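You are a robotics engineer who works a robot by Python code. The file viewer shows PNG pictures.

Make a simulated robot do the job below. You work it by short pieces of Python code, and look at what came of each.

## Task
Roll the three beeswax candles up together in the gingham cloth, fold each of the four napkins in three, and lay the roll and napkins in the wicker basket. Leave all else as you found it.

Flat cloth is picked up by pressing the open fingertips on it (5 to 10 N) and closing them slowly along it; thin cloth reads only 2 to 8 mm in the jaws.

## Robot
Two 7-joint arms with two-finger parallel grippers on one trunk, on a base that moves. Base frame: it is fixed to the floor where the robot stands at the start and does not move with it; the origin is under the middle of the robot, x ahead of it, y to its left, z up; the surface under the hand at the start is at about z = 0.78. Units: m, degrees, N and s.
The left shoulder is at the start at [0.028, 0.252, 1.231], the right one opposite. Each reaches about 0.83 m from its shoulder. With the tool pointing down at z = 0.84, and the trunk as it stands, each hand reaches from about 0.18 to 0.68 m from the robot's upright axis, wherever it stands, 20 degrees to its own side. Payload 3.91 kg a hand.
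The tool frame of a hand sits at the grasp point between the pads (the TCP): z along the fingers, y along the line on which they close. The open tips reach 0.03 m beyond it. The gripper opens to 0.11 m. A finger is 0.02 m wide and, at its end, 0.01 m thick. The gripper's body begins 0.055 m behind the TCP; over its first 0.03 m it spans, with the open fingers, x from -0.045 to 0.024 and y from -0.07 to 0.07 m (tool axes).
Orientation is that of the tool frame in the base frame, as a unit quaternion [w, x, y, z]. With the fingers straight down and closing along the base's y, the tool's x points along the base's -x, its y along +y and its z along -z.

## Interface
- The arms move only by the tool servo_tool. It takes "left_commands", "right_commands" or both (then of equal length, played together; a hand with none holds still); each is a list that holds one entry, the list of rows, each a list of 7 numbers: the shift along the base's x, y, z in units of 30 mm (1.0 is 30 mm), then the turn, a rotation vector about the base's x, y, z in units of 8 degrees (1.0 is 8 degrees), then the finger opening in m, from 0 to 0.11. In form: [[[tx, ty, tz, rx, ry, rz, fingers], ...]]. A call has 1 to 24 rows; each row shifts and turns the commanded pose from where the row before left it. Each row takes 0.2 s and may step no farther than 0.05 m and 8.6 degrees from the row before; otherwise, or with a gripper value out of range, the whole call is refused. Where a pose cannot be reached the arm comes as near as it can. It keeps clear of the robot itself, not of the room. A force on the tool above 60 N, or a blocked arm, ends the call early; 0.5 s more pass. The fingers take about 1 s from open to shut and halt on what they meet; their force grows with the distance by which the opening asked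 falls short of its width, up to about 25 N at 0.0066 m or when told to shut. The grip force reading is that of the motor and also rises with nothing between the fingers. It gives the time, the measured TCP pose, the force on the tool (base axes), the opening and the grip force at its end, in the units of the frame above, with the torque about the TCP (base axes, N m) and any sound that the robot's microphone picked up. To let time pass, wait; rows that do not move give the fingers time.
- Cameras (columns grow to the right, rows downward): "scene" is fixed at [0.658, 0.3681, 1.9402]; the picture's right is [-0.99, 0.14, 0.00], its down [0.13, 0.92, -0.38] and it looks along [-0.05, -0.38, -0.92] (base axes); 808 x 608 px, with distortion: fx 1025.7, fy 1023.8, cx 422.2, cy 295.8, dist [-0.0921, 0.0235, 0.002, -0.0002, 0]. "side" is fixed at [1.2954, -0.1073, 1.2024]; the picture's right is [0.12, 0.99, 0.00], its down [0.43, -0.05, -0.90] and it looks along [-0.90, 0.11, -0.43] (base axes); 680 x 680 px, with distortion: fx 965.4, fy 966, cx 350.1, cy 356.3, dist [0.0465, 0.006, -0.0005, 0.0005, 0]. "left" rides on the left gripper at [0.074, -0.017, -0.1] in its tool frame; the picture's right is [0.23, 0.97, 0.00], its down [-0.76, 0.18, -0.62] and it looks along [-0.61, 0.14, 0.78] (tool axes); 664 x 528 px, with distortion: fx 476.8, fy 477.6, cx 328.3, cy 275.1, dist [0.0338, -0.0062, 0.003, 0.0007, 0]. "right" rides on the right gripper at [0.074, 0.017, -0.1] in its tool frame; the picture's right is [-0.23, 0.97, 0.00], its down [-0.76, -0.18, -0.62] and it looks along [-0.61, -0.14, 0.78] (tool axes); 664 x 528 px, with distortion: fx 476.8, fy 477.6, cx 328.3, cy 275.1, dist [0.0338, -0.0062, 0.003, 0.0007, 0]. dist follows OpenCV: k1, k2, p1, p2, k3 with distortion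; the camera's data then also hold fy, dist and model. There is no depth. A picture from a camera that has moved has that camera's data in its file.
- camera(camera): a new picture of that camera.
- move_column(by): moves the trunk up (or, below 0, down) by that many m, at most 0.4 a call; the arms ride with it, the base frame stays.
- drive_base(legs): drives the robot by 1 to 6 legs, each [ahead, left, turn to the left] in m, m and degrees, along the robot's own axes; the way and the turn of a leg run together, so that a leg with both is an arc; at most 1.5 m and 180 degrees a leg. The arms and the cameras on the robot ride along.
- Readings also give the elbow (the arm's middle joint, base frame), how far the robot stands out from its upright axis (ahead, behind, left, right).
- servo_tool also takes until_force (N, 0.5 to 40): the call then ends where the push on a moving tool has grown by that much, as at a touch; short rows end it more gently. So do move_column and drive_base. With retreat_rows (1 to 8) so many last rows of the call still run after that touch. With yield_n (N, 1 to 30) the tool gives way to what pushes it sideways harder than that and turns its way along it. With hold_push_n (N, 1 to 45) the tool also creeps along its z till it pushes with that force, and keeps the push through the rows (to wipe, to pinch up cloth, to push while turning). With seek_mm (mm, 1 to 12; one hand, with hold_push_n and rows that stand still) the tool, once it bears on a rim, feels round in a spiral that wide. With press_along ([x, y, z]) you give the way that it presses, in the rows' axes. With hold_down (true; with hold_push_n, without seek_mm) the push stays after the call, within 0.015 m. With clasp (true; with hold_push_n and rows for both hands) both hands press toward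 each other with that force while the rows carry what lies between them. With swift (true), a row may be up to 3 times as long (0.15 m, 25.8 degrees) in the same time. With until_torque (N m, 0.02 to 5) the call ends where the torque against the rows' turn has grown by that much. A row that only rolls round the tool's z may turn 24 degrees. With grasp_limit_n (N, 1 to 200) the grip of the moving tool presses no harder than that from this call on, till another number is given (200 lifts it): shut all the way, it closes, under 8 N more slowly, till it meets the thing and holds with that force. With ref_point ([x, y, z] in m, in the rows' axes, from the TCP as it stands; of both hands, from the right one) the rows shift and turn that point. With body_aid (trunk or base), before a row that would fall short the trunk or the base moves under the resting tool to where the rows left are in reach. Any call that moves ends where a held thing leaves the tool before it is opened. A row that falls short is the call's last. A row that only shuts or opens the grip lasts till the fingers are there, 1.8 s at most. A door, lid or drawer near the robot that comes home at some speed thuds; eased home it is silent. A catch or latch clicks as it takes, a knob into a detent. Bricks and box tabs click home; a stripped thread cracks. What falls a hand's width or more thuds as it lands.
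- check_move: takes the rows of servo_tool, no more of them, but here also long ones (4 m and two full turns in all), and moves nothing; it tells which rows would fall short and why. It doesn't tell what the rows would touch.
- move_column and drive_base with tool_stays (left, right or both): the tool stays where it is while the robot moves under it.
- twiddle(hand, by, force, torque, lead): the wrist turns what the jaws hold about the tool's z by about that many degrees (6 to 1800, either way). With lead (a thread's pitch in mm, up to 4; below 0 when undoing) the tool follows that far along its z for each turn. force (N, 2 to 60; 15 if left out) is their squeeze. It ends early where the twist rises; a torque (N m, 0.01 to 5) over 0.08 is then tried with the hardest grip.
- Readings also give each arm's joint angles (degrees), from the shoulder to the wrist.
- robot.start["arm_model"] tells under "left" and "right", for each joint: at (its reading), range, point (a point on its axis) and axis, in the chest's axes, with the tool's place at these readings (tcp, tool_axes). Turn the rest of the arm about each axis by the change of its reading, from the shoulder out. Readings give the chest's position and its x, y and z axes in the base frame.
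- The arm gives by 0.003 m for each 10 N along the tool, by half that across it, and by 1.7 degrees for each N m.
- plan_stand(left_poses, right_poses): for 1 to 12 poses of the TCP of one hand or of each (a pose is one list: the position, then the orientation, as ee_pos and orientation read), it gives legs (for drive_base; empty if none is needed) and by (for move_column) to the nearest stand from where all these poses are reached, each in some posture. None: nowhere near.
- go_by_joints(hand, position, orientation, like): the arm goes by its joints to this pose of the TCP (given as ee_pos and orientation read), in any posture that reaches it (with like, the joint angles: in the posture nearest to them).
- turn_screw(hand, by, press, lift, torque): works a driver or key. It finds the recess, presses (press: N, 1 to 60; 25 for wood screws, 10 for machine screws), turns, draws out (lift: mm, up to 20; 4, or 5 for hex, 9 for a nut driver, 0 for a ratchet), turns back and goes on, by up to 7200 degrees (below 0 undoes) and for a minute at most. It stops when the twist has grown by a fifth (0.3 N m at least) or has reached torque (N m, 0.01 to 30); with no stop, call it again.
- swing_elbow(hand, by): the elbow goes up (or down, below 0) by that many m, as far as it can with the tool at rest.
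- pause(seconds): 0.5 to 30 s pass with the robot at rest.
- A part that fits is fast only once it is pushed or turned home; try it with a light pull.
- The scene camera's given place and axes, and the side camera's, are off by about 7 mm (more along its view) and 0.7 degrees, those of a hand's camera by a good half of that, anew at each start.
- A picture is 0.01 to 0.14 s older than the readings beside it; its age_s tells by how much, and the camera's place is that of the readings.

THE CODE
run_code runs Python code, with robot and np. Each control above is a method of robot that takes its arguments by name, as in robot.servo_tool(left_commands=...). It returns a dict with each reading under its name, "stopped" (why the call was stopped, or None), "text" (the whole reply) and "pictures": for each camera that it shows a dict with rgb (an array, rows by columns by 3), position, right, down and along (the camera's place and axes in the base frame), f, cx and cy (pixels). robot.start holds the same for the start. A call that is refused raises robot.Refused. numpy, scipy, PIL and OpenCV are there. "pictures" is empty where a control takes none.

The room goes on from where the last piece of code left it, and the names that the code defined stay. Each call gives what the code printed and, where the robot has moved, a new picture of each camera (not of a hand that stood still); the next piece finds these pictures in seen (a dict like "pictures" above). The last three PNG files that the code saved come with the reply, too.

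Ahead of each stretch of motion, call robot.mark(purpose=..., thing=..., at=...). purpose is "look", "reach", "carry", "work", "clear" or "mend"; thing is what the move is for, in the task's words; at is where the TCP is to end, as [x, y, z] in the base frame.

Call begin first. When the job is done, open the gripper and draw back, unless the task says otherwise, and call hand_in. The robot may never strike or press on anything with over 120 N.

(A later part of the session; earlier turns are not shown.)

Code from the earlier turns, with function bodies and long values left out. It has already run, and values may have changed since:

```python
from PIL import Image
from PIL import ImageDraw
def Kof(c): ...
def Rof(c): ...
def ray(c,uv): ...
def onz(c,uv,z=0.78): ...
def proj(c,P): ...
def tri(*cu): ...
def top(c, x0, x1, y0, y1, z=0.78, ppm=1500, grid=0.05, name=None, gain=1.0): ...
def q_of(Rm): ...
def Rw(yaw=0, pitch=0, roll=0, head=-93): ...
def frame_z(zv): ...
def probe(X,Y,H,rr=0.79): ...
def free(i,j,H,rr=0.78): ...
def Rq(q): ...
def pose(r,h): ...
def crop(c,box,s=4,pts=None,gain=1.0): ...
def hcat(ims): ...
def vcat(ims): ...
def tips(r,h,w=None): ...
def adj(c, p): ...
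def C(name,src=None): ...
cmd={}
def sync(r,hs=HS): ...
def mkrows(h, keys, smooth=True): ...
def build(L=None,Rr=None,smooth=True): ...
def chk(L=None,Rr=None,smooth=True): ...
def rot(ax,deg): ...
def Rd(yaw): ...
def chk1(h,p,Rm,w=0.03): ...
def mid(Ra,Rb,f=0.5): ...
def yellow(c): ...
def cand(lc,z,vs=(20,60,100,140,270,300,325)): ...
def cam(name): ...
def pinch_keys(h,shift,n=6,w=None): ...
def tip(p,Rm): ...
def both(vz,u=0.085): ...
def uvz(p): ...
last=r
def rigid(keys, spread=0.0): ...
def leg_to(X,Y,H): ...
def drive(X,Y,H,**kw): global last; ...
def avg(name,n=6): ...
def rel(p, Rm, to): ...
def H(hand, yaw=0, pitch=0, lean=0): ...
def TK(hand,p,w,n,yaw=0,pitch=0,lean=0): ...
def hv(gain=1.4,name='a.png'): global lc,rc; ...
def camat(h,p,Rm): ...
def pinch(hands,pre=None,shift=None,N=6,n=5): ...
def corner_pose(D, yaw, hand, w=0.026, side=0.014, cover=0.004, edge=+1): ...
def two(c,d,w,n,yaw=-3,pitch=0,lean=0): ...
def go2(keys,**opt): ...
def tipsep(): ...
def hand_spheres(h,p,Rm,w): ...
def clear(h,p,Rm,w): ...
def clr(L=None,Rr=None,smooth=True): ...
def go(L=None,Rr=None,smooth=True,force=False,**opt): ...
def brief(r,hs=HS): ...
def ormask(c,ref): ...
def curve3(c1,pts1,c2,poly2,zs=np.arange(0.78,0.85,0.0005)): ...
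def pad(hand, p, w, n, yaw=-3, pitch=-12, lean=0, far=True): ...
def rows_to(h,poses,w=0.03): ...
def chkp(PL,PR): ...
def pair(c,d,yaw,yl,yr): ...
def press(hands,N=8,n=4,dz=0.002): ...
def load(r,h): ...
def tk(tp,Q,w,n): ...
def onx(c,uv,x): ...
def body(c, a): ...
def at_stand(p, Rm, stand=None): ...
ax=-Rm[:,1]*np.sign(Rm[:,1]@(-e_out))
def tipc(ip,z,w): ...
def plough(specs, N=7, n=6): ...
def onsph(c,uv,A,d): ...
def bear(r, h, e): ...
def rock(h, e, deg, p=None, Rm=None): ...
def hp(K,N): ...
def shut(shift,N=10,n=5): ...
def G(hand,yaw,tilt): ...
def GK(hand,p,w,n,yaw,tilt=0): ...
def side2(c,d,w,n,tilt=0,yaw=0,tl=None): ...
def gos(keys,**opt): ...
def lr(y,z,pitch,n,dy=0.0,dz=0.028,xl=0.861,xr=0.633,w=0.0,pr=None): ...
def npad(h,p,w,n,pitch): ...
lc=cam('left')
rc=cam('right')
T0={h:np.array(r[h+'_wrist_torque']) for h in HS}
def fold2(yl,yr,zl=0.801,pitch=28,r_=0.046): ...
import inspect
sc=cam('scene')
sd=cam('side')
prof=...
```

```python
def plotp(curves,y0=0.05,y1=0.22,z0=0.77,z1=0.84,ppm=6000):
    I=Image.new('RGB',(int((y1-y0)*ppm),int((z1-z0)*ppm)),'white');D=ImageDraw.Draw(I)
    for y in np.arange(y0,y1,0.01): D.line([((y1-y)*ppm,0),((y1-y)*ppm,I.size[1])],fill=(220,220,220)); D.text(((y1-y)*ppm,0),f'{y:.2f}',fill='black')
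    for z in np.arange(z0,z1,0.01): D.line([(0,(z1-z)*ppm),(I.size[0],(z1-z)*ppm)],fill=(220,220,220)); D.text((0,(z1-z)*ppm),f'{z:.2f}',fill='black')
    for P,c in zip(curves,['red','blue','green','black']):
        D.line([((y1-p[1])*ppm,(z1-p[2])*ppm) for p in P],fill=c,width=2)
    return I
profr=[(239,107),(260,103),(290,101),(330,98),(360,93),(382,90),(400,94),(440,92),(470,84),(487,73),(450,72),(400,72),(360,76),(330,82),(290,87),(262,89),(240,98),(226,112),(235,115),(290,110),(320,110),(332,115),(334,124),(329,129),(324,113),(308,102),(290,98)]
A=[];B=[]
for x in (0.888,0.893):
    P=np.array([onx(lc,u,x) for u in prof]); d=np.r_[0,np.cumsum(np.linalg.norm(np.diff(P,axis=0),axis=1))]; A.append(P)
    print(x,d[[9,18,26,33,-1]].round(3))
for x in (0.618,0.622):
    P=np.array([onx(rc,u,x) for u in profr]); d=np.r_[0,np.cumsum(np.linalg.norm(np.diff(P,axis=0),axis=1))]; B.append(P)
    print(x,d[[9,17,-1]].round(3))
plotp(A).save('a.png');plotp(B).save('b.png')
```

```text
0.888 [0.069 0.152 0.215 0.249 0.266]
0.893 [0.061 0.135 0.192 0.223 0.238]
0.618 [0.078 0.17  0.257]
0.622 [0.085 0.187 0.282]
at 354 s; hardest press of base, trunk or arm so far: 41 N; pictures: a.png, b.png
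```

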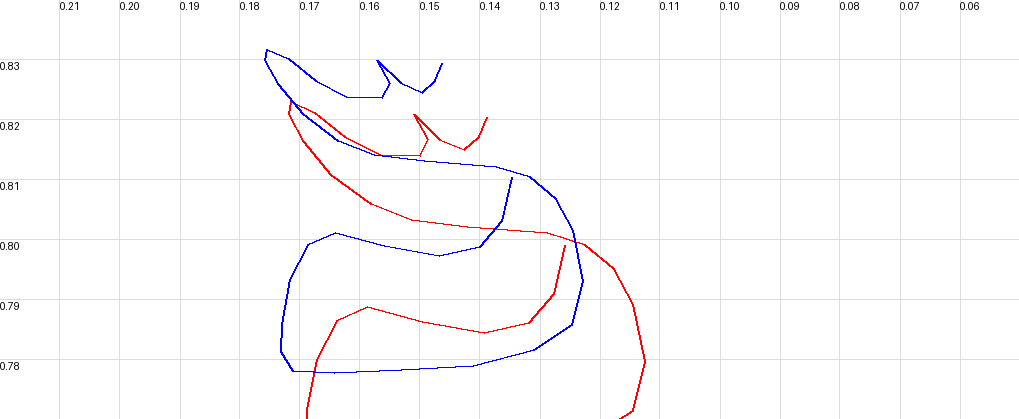

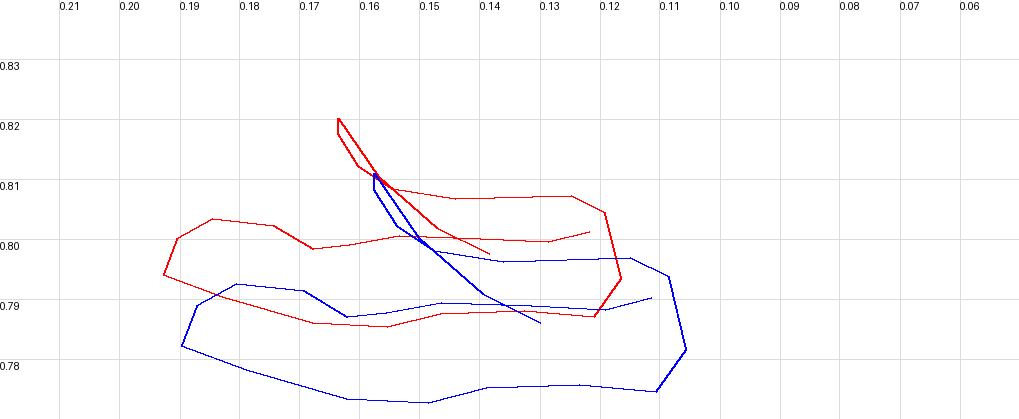

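```python
robot.mark(purpose='mend',thing='yellow napkin',at=[0.864,0.072,0.865])
L=[TK('left',[0.8635,0.122,0.826],0.0,2,-2,22),TK('left',[0.8635,0.095,0.842],0.0,2,-2,14),TK('left',[0.8635,0.068,0.832],0.0,3,-2,6)]
Rr=[TK('right',[0.650,0.139,0.815],0.0,2,-2,22),TK('right',[0.6505,0.118,0.829],0.0,2,-2,14),TK('right',[0.651,0.094,0.829],0.0,3,-2,6)]
r=go(L,Rr)
sc=cam('scene'); sd=cam('side')
hv(1.4,'a.png')
hcat([top(sc,0.55,1.0,-0.1,0.3,0.785,1500,gain=1.3),crop(sd,(400,300,680,680),1.8)]).save('b.png')
```

```text
left [0.8639, 0.0723, 0.8611] w 0.0016 gf 21.8 F [-0.6, -0.4, 0.2] elb [1.09, 0.23, 1.22] q [91, 21, -121, 85, 81, -55, -24]
  right [0.6508, 0.0982, 0.8573] w 0.002 gf 23.3 F [0.4, 0.0, -0.1] elb [0.38, 0.25, 1.12] q [69, 24, -90, 90, 59, -78, -17]
  t 356.3 
  wall 6.1
at 356 s; hardest press of base, trunk or arm so far: 41 N; pictures: scene, right, left, side, a.png, b.png
```

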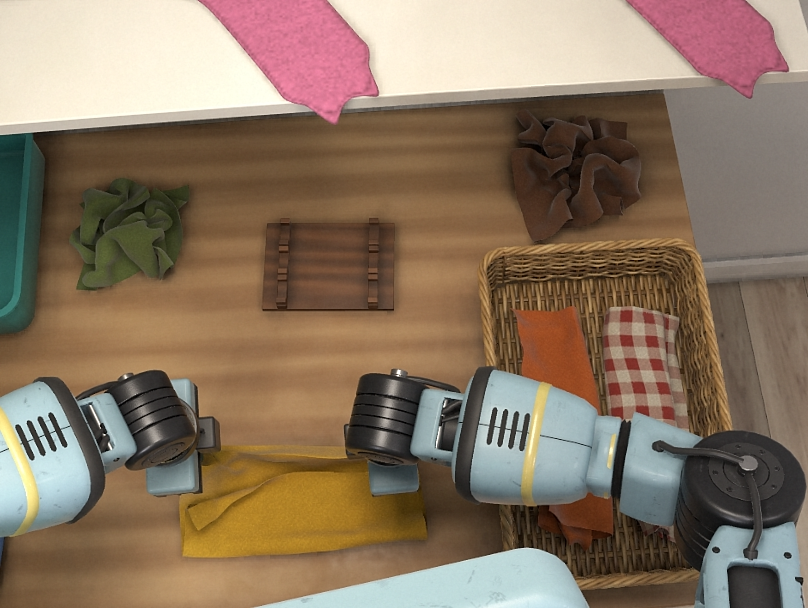

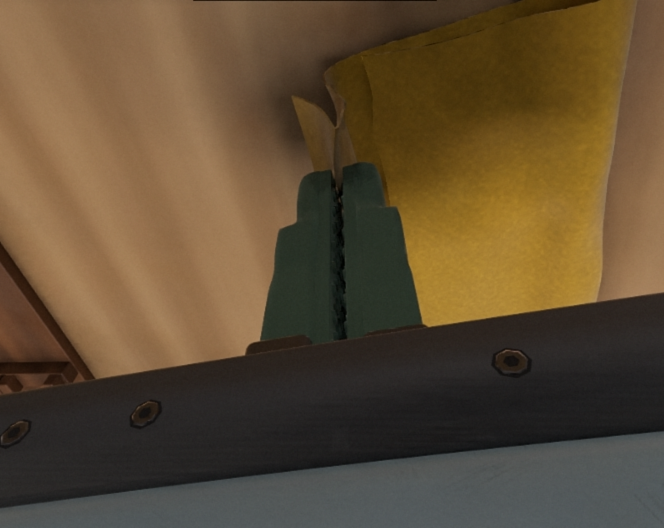

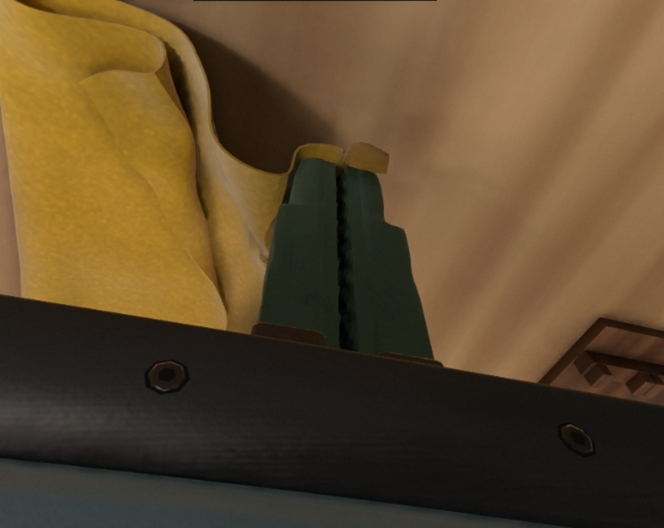

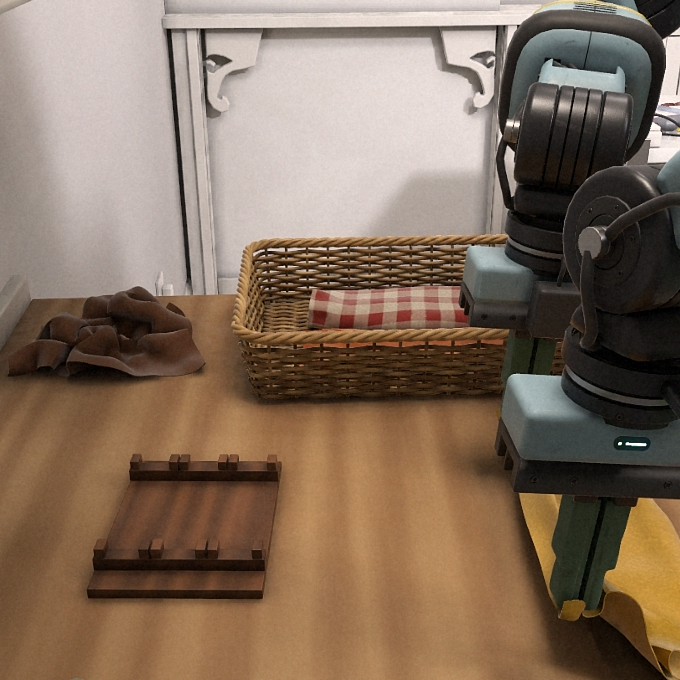

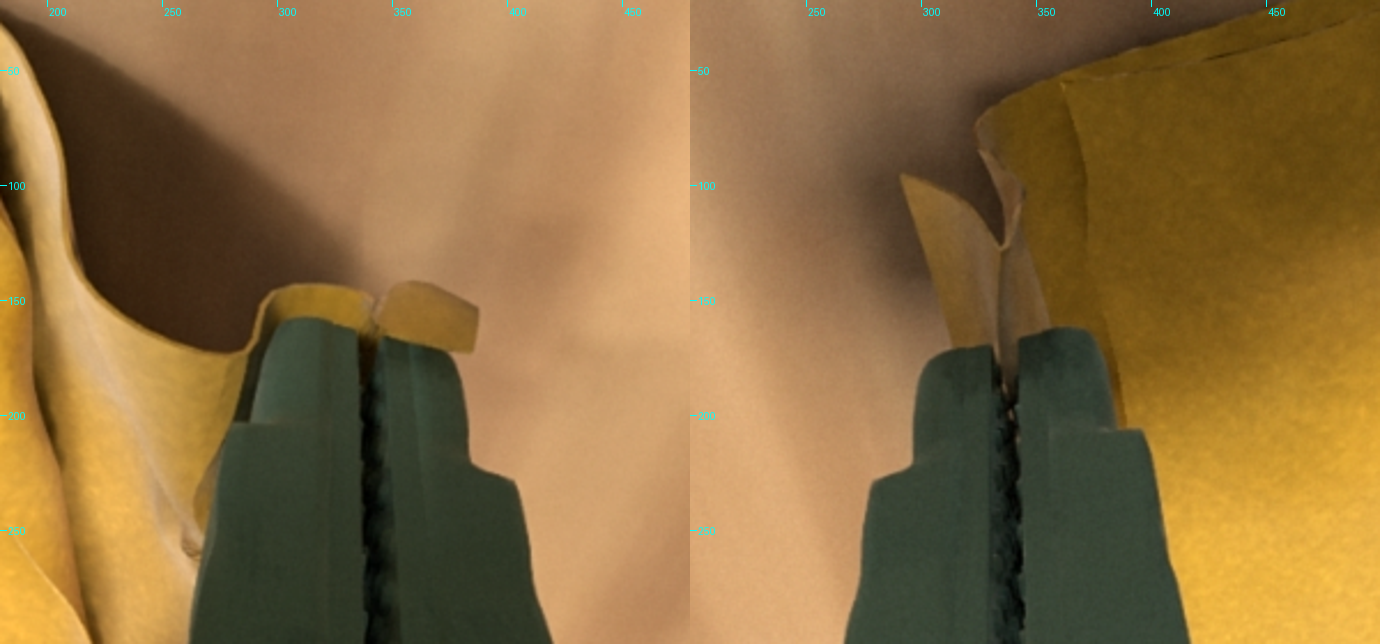

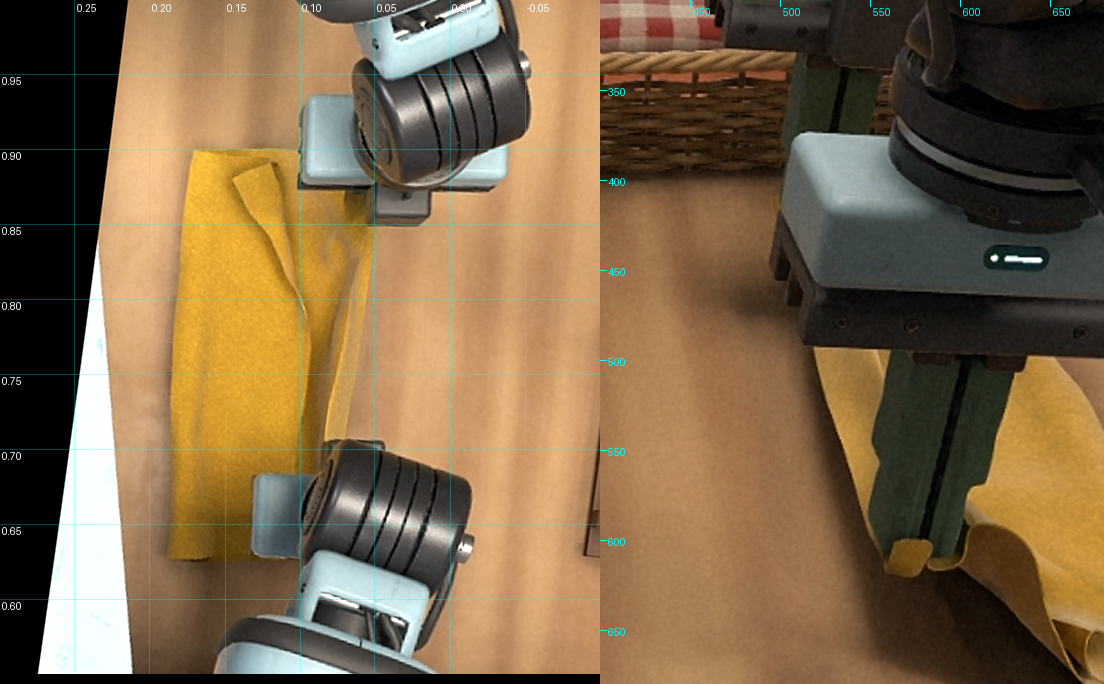

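```python
a=avg('left') if 'avg' in globals() else lc
crop(a,(60,20,400,340),3.4,None,1.5).save('a.png')
b=avg('side'); c=avg('scene')
hcat([crop(b,(520,540,680,680),5,None,1.3),crop(c,(160,420,320,570),5,None,1.4)]).save('b.png')
```

```text
at 357 s; hardest press of base, trunk or arm so far: 41 N; pictures: a.png, b.png
```

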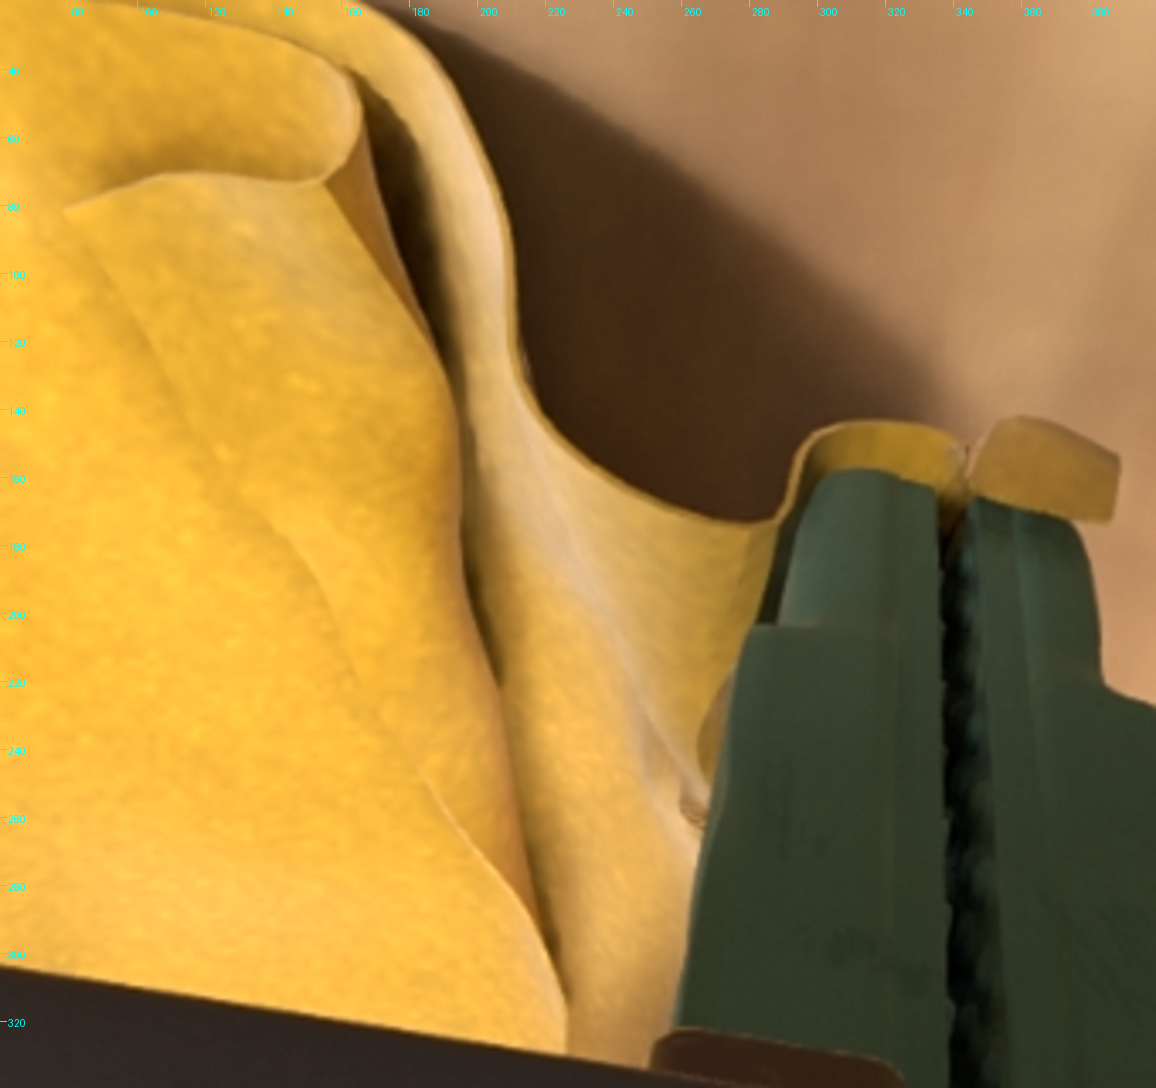

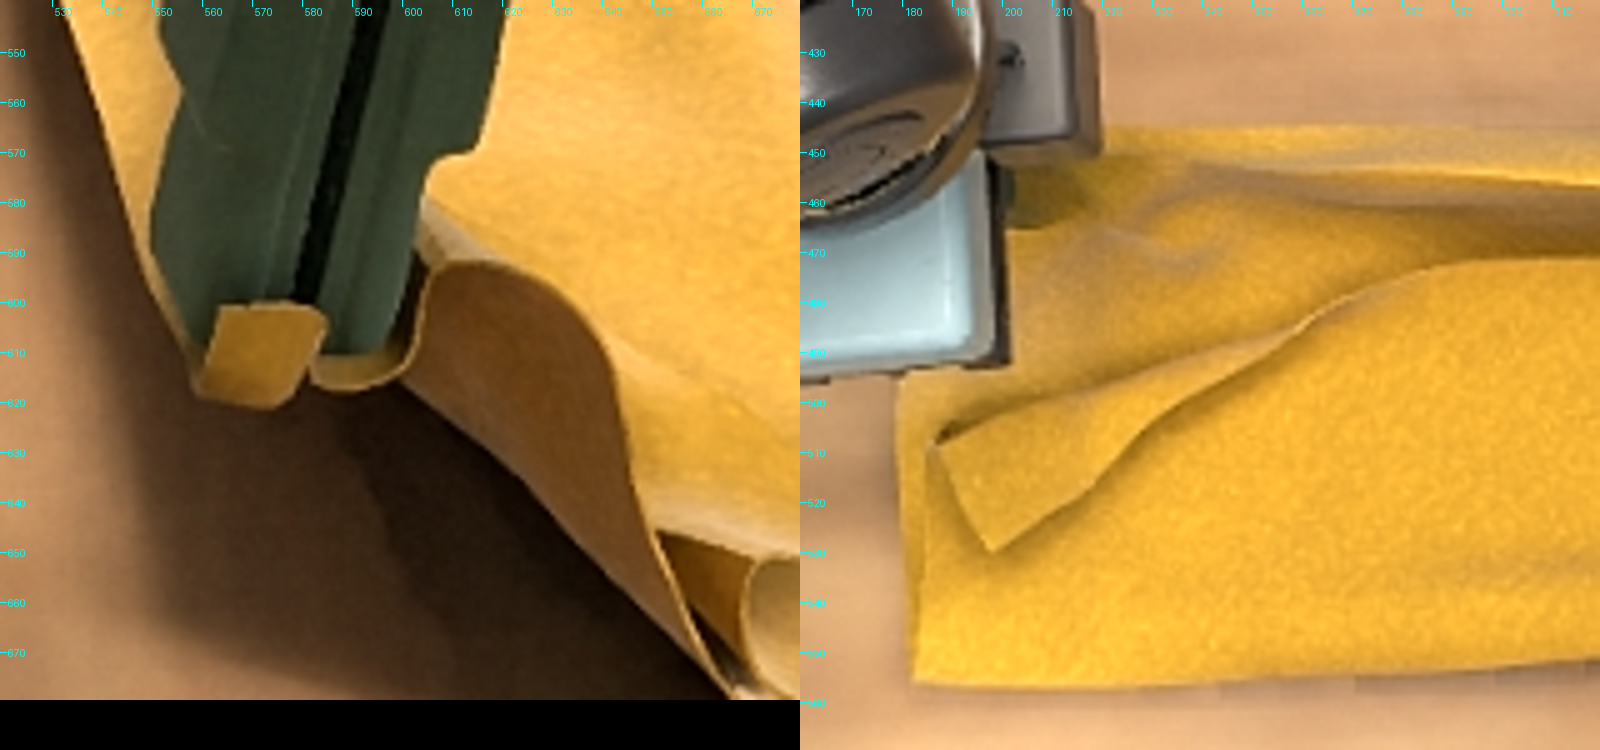

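```python
robot.mark(purpose='mend',thing='yellow napkin',at=[0.866,0.05,0.87])
L=[TK('left',[0.864,0.050,0.812],0.0,2,-2,0),TK('left',[0.864,0.044,0.795],0.0,2,-2,-4),TK('left',[0.864,0.030,0.796],0.034,3,-2,-4),TK('left',[0.866,0.018,0.803],0.036,2,-2,-2),TK('left',[0.868,0.03,0.845],0.036,3,-2,4)]
Rr=[TK('right',[0.651,0.072,0.813],0.0,2,-2,2),TK('right',[0.651,0.060,0.793],0.0,2,-2,0),(None,None,None,8)]
r=go(L,Rr)
sc=cam('scene'); sd=cam('side')
hv(1.4,'a.png')
hcat([top(sc,0.55,1.0,-0.1,0.3,0.785,1500,gain=1.3),crop(sd,(400,400,680,680),2.4)]).save('b.png')
```

```text
off left [ 0.9  1.9 -1.2] 0.6
  off right [-0.6  1.9 -1.8] 0.1
  left [0.869, 0.034, 0.8737] w 0.0371 gf 0.2 F [-0.8, -0.3, -0.1] elb [1.07, 0.22, 1.22] q [91, 18, -118, 74, 90, -58, -36]
  right [0.6504, 0.0619, 0.8212] w 0.002 gf 22.9 F [0.5, 0.1, -0.1] elb [0.42, 0.24, 1.1] q [68, 17, -88, 70, 66, -75, -31]
  t 359.7 
  wall 8.9
at 360 s; hardest press of base, trunk or arm so far: 41 N; pictures: scene, right, left, side, a.png, b.png
```

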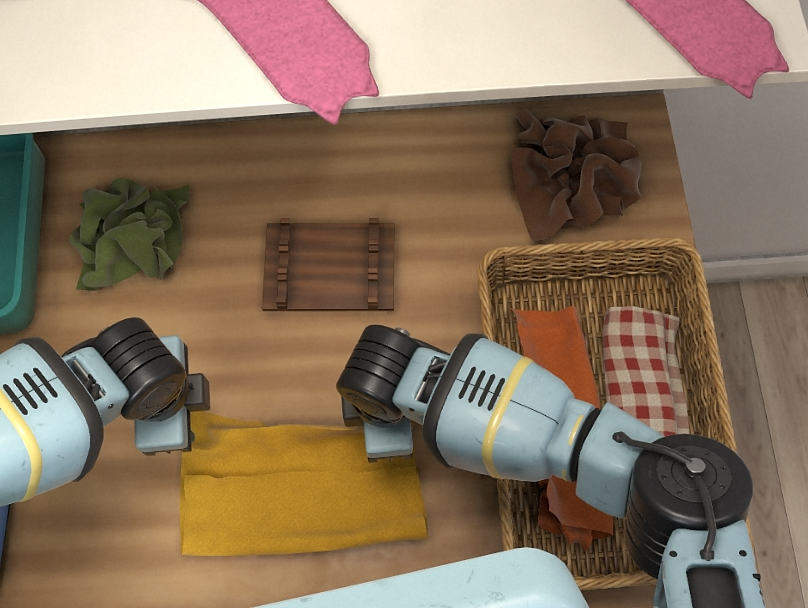

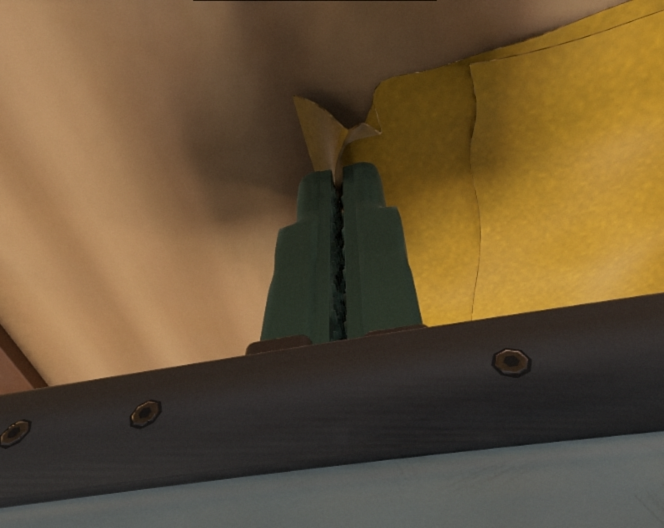

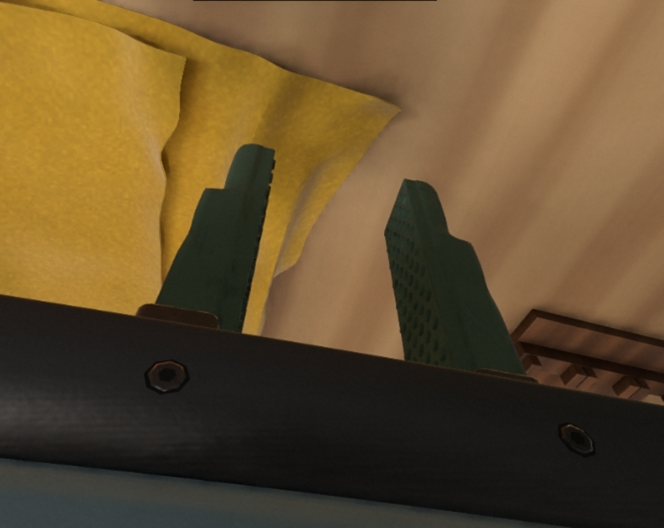

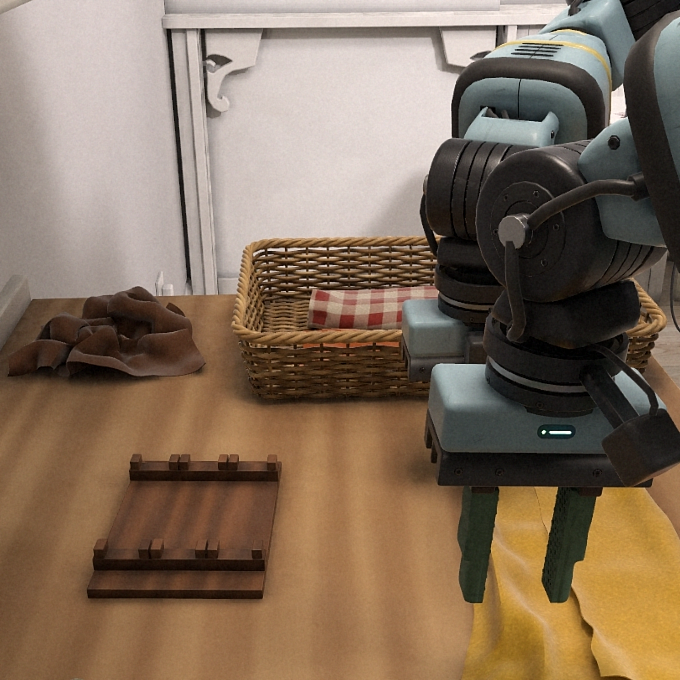

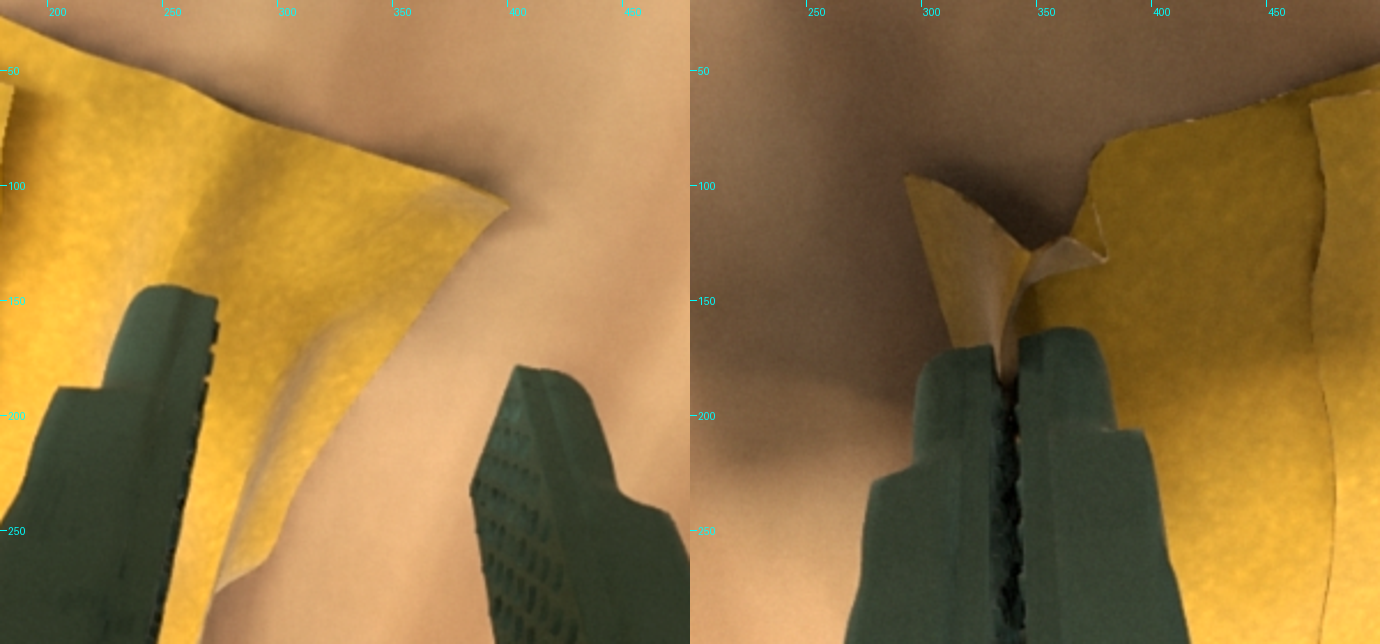

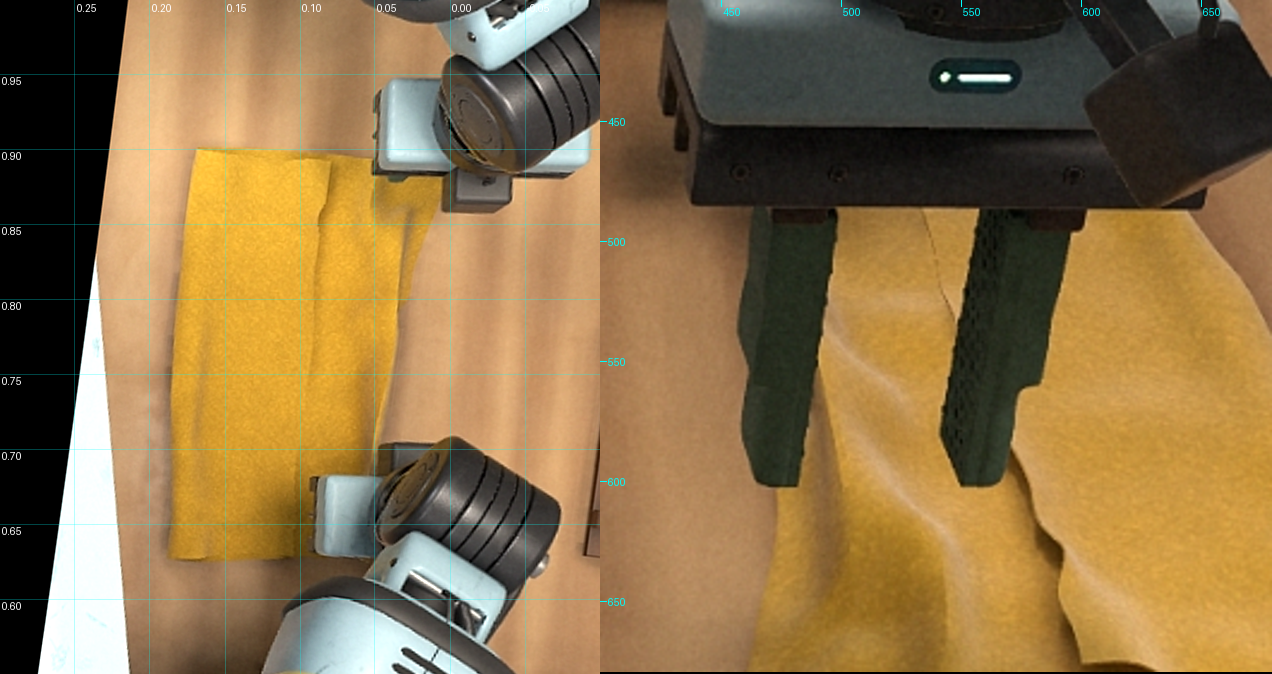

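```python
print(onz(lc,[(401,110),(375,138),(340,187),(313,222),(297,258),(186,58),(164,150),(162,250)],0.784).round(4))
print(onz(rc,[(469,63),(473,170),(479,300)],0.785).round(4))
print(tipsep())
sync(last); cmd['left'][2]=0.036; cmd['right'][2]=0.0
print(T0)
```

```text
[[0.877  0.0026 0.784 ]
 [0.864  0.0098 0.784 ]
 [0.8396 0.0193 0.784 ]
 [0.8197 0.0278 0.784 ]
 [0.7979 0.0319 0.784 ]
 [0.8814 0.0851 0.784 ]
 [0.8442 0.0935 0.784 ]
 [0.7929 0.0954 0.784 ]]
[[0.6228 0.1042 0.785 ]
 [0.6554 0.103  0.785 ]
 [0.7116 0.1012 0.785 ]]
([array([0.86884282, 0.03214308, 0.84375794]), array([0.65040108, 0.06195998, 0.79120006])], np.float64(0.2266454762004948))
{'left': array([ 0.07, -0.12,  0.01]), 'right': array([0.01, 0.1 , 0.01])}
at 360 s; hardest press of base, trunk or arm so far: 41 N; pictures: none, as the robot has not moved
```

```python
robot.mark(purpose='reach',thing='yellow napkin',at=[0.857,0.045,0.812])
r=go([TK('left',[0.859,0.0365,0.808],0.034,2,-5,0),TK('left',[0.857,0.036,0.784],0.034,2,-5,0)],None)
r=pinch(['left'],None,{'left':[0.0009,0.010,0]},N=8)
hv(1.4,'a.png')
```

```text
left [0.8564, 0.0361, 0.8139] w 0.0341 gf 0.1 F [-0.8, -0.4, 0.4] elb [1.04, 0.23, 1.17] q [82, 12, -116, 61, 91, -58, -45]
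  t 361.0 
  wall 3.2
  left [0.8571, 0.0442, 0.8101] w 0.0021 gf 22.2 F [-1.4, -2.1, 6.9] elb [1.04, 0.23, 1.16] q [82, 13, -116, 63, 90, -58, -43]
  t 363.7 
  wall 6.0
at 364 s; hardest press of base, trunk or arm so far: 41 N; pictures: scene, left, side, a.png
```

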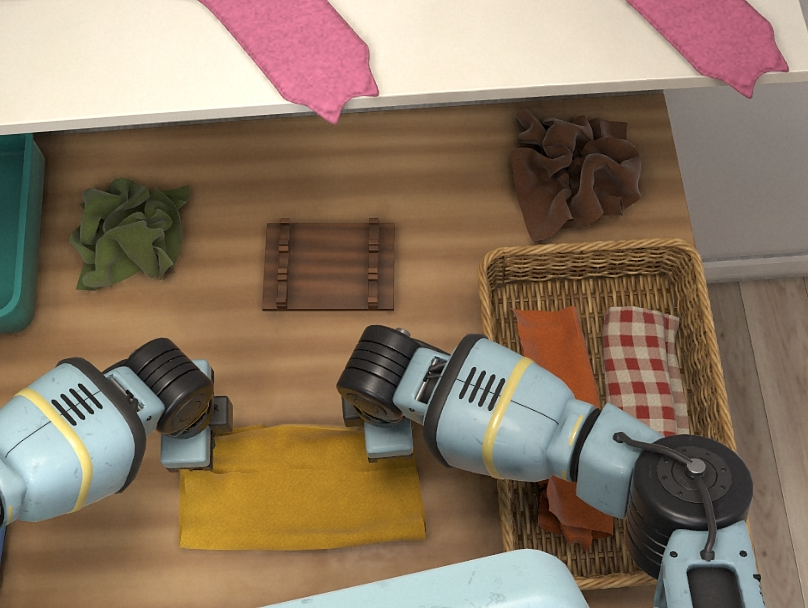

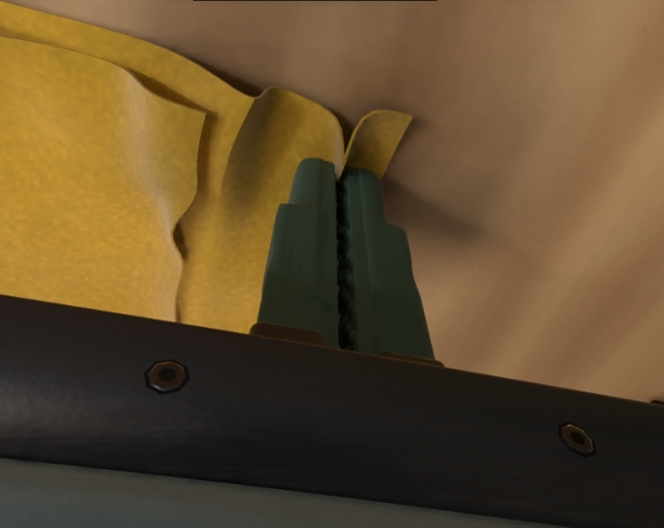

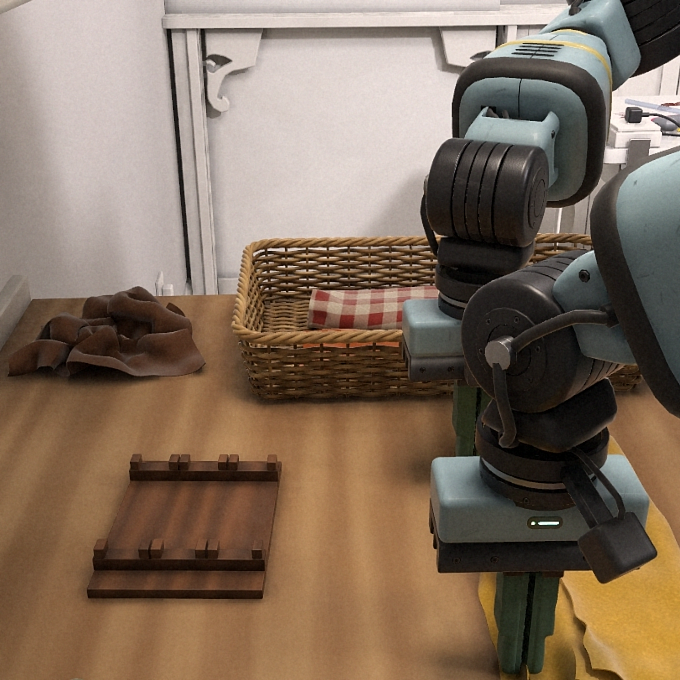

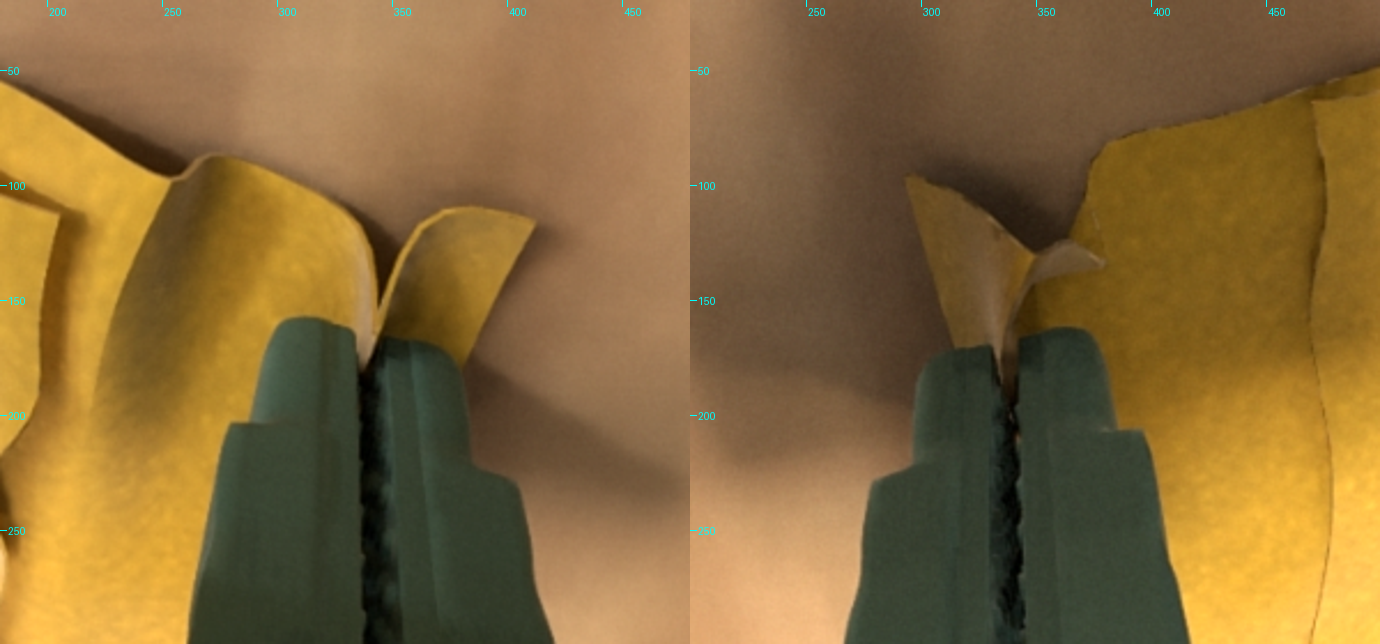

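```python
robot.mark(purpose='work',thing='yellow napkin',at=[0.857,0.125,0.827])
L,Rr=fold2(0.111,0.135,0.801,28,0.038)
r=go(L,Rr)
sc=cam('scene'); sd=cam('side')
hv(1.4,'a.png')
hcat([top(sc,0.55,1.0,-0.1,0.3,0.785,1500,gain=1.3),crop(sd,(400,400,680,680),2.4)]).save('b.png')
```

```text
off left [ 0.3  1.6 -1.2] 0.4
  left [0.8576, 0.1267, 0.8263] w 0.0021 gf 22.7 F [0.0, -0.3, -0.5] elb [1.11, 0.24, 1.18] q [85, 24, -126, 104, 32, -58, 17]
  right [0.6512, 0.1483, 0.8267] w 0.002 gf 23.3 F [0.7, 0.0, 0.3] elb [0.36, 0.27, 1.08] q [62, 27, -99, 106, 25, -78, 6]
  t 366.0 
  wall 6.7
at 366 s; hardest press of base, trunk or arm so far: 41 N; pictures: scene, right, left, side, a.png, b.png
```

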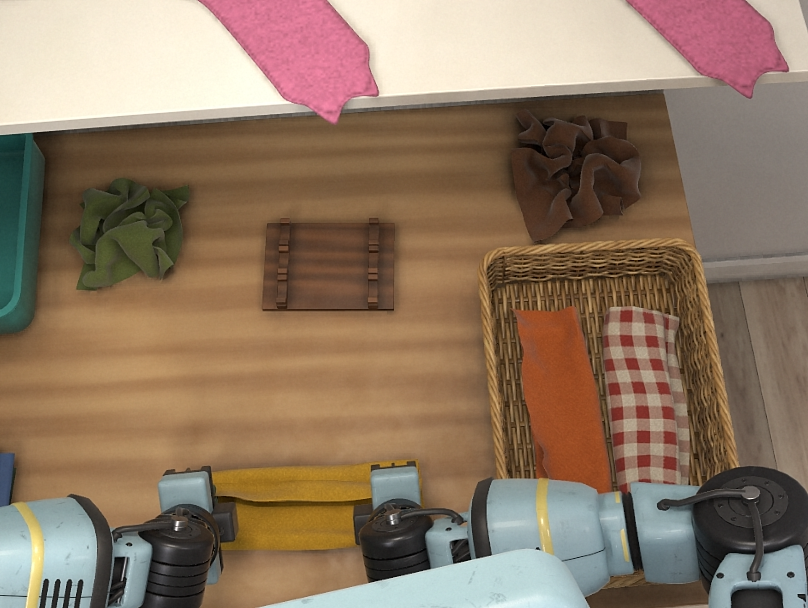

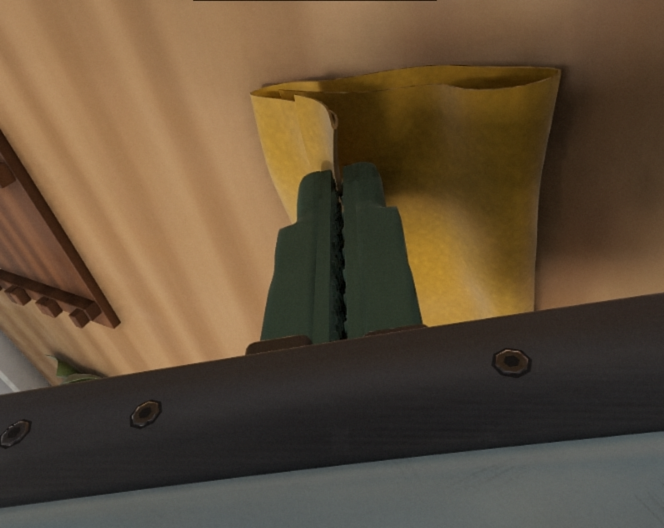

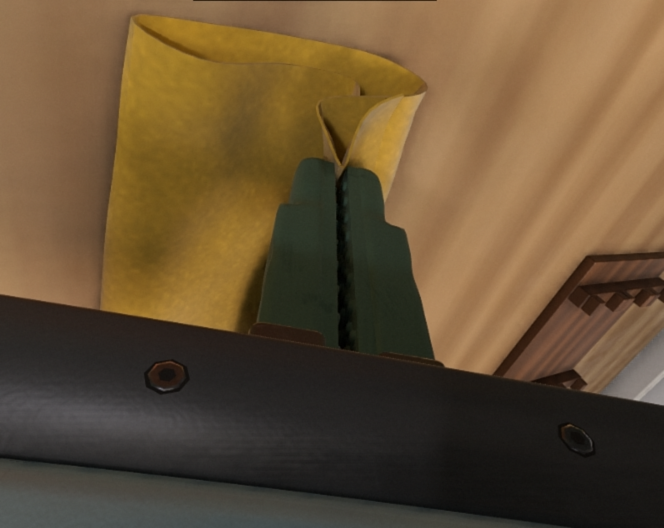

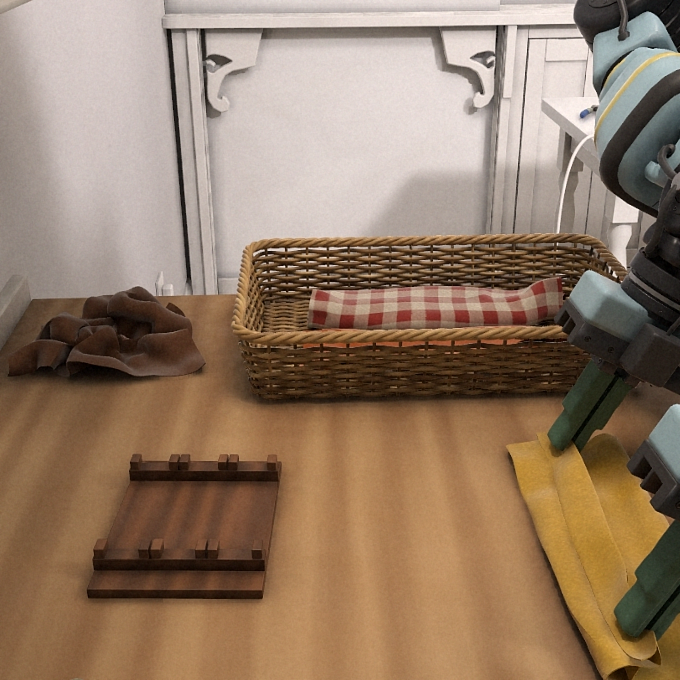

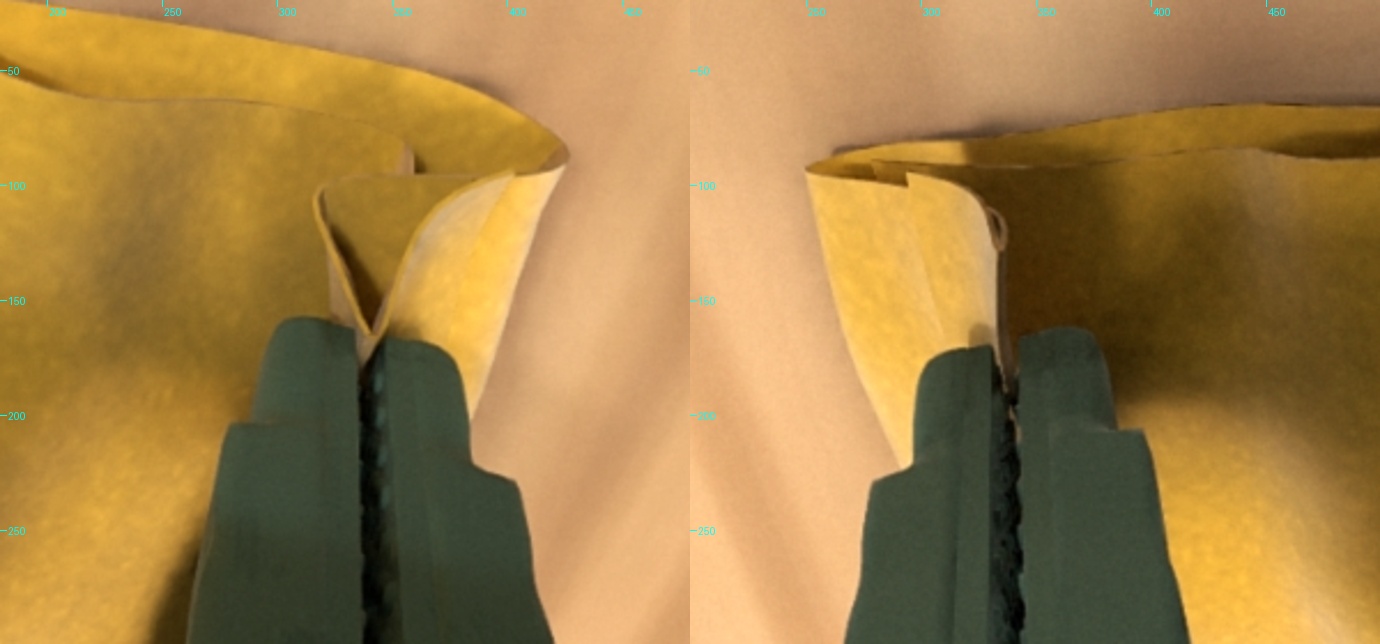

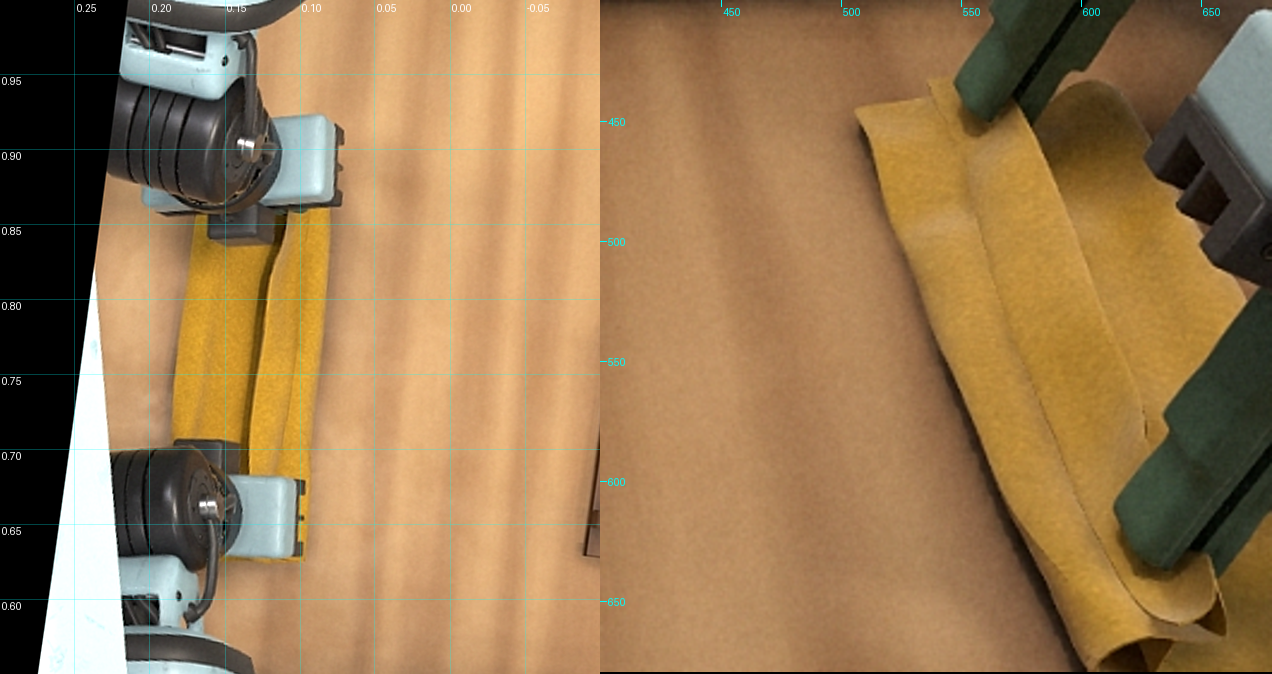

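```python
robot.mark(purpose='work',thing='yellow napkin',at=[0.85,0.17,0.86])
K={}
for h,yb,ye in (('left',0.089,0.160),('right',0.112,0.180)):
    p,Rm,_=cmd[h]; t=p+0.03*Rm[:,2]; x=t[0]; s=1 if h=='left' else -1
    K[h]=[TK(h,[x,t[1]-0.013,t[2]+0.007],0.032,3,-2,26),
          pad(h,[x,yb-0.001,0.805],0.032,2,-2,9),pad(h,[x,yb,0.7985],0.032,2,-2,-8),
          pad(h,[x,ye,0.799],0.032,6,-2,-10),
          TK(h,[x-s*0.012,ye+0.008,0.835],0.035,3,-2,2.5)]
r=go(K['left'],K['right'])
sc=cam('scene'); sd=cam('side')
lc=cam('left'); rc=cam('right')
hcat([crop(lc,(180,0,600,330),1.9,None,1.4),crop(rc,(80,0,500,330),1.9,None,1.4)]).save('a.png')
hcat([top(sc,0.55,1.0,-0.1,0.3,0.785,1500,gain=1.3),crop(sd,(400,400,680,680),2.4)]).save('b.png')
```

```text
off left [ 1.1  2.7 -1.8] 0.4
  left [0.8459, 0.172, 0.8632] w 0.035 gf 0.1 F [-0.7, -0.5, 0.1] elb [1.09, 0.23, 1.23] q [94, 22, -125, 104, 75, -55, -5]
  right [0.6631, 0.1892, 0.8641] w 0.035 gf 0.0 F [0.7, 0.0, 0.0] elb [0.37, 0.26, 1.11] q [67, 26, -92, 106, 58, -83, -4]
  t 369.7 
  wall 6.1
at 370 s; hardest press of base, trunk or arm so far: 41 N; pictures: scene, right, left, side, a.png, b.png
```

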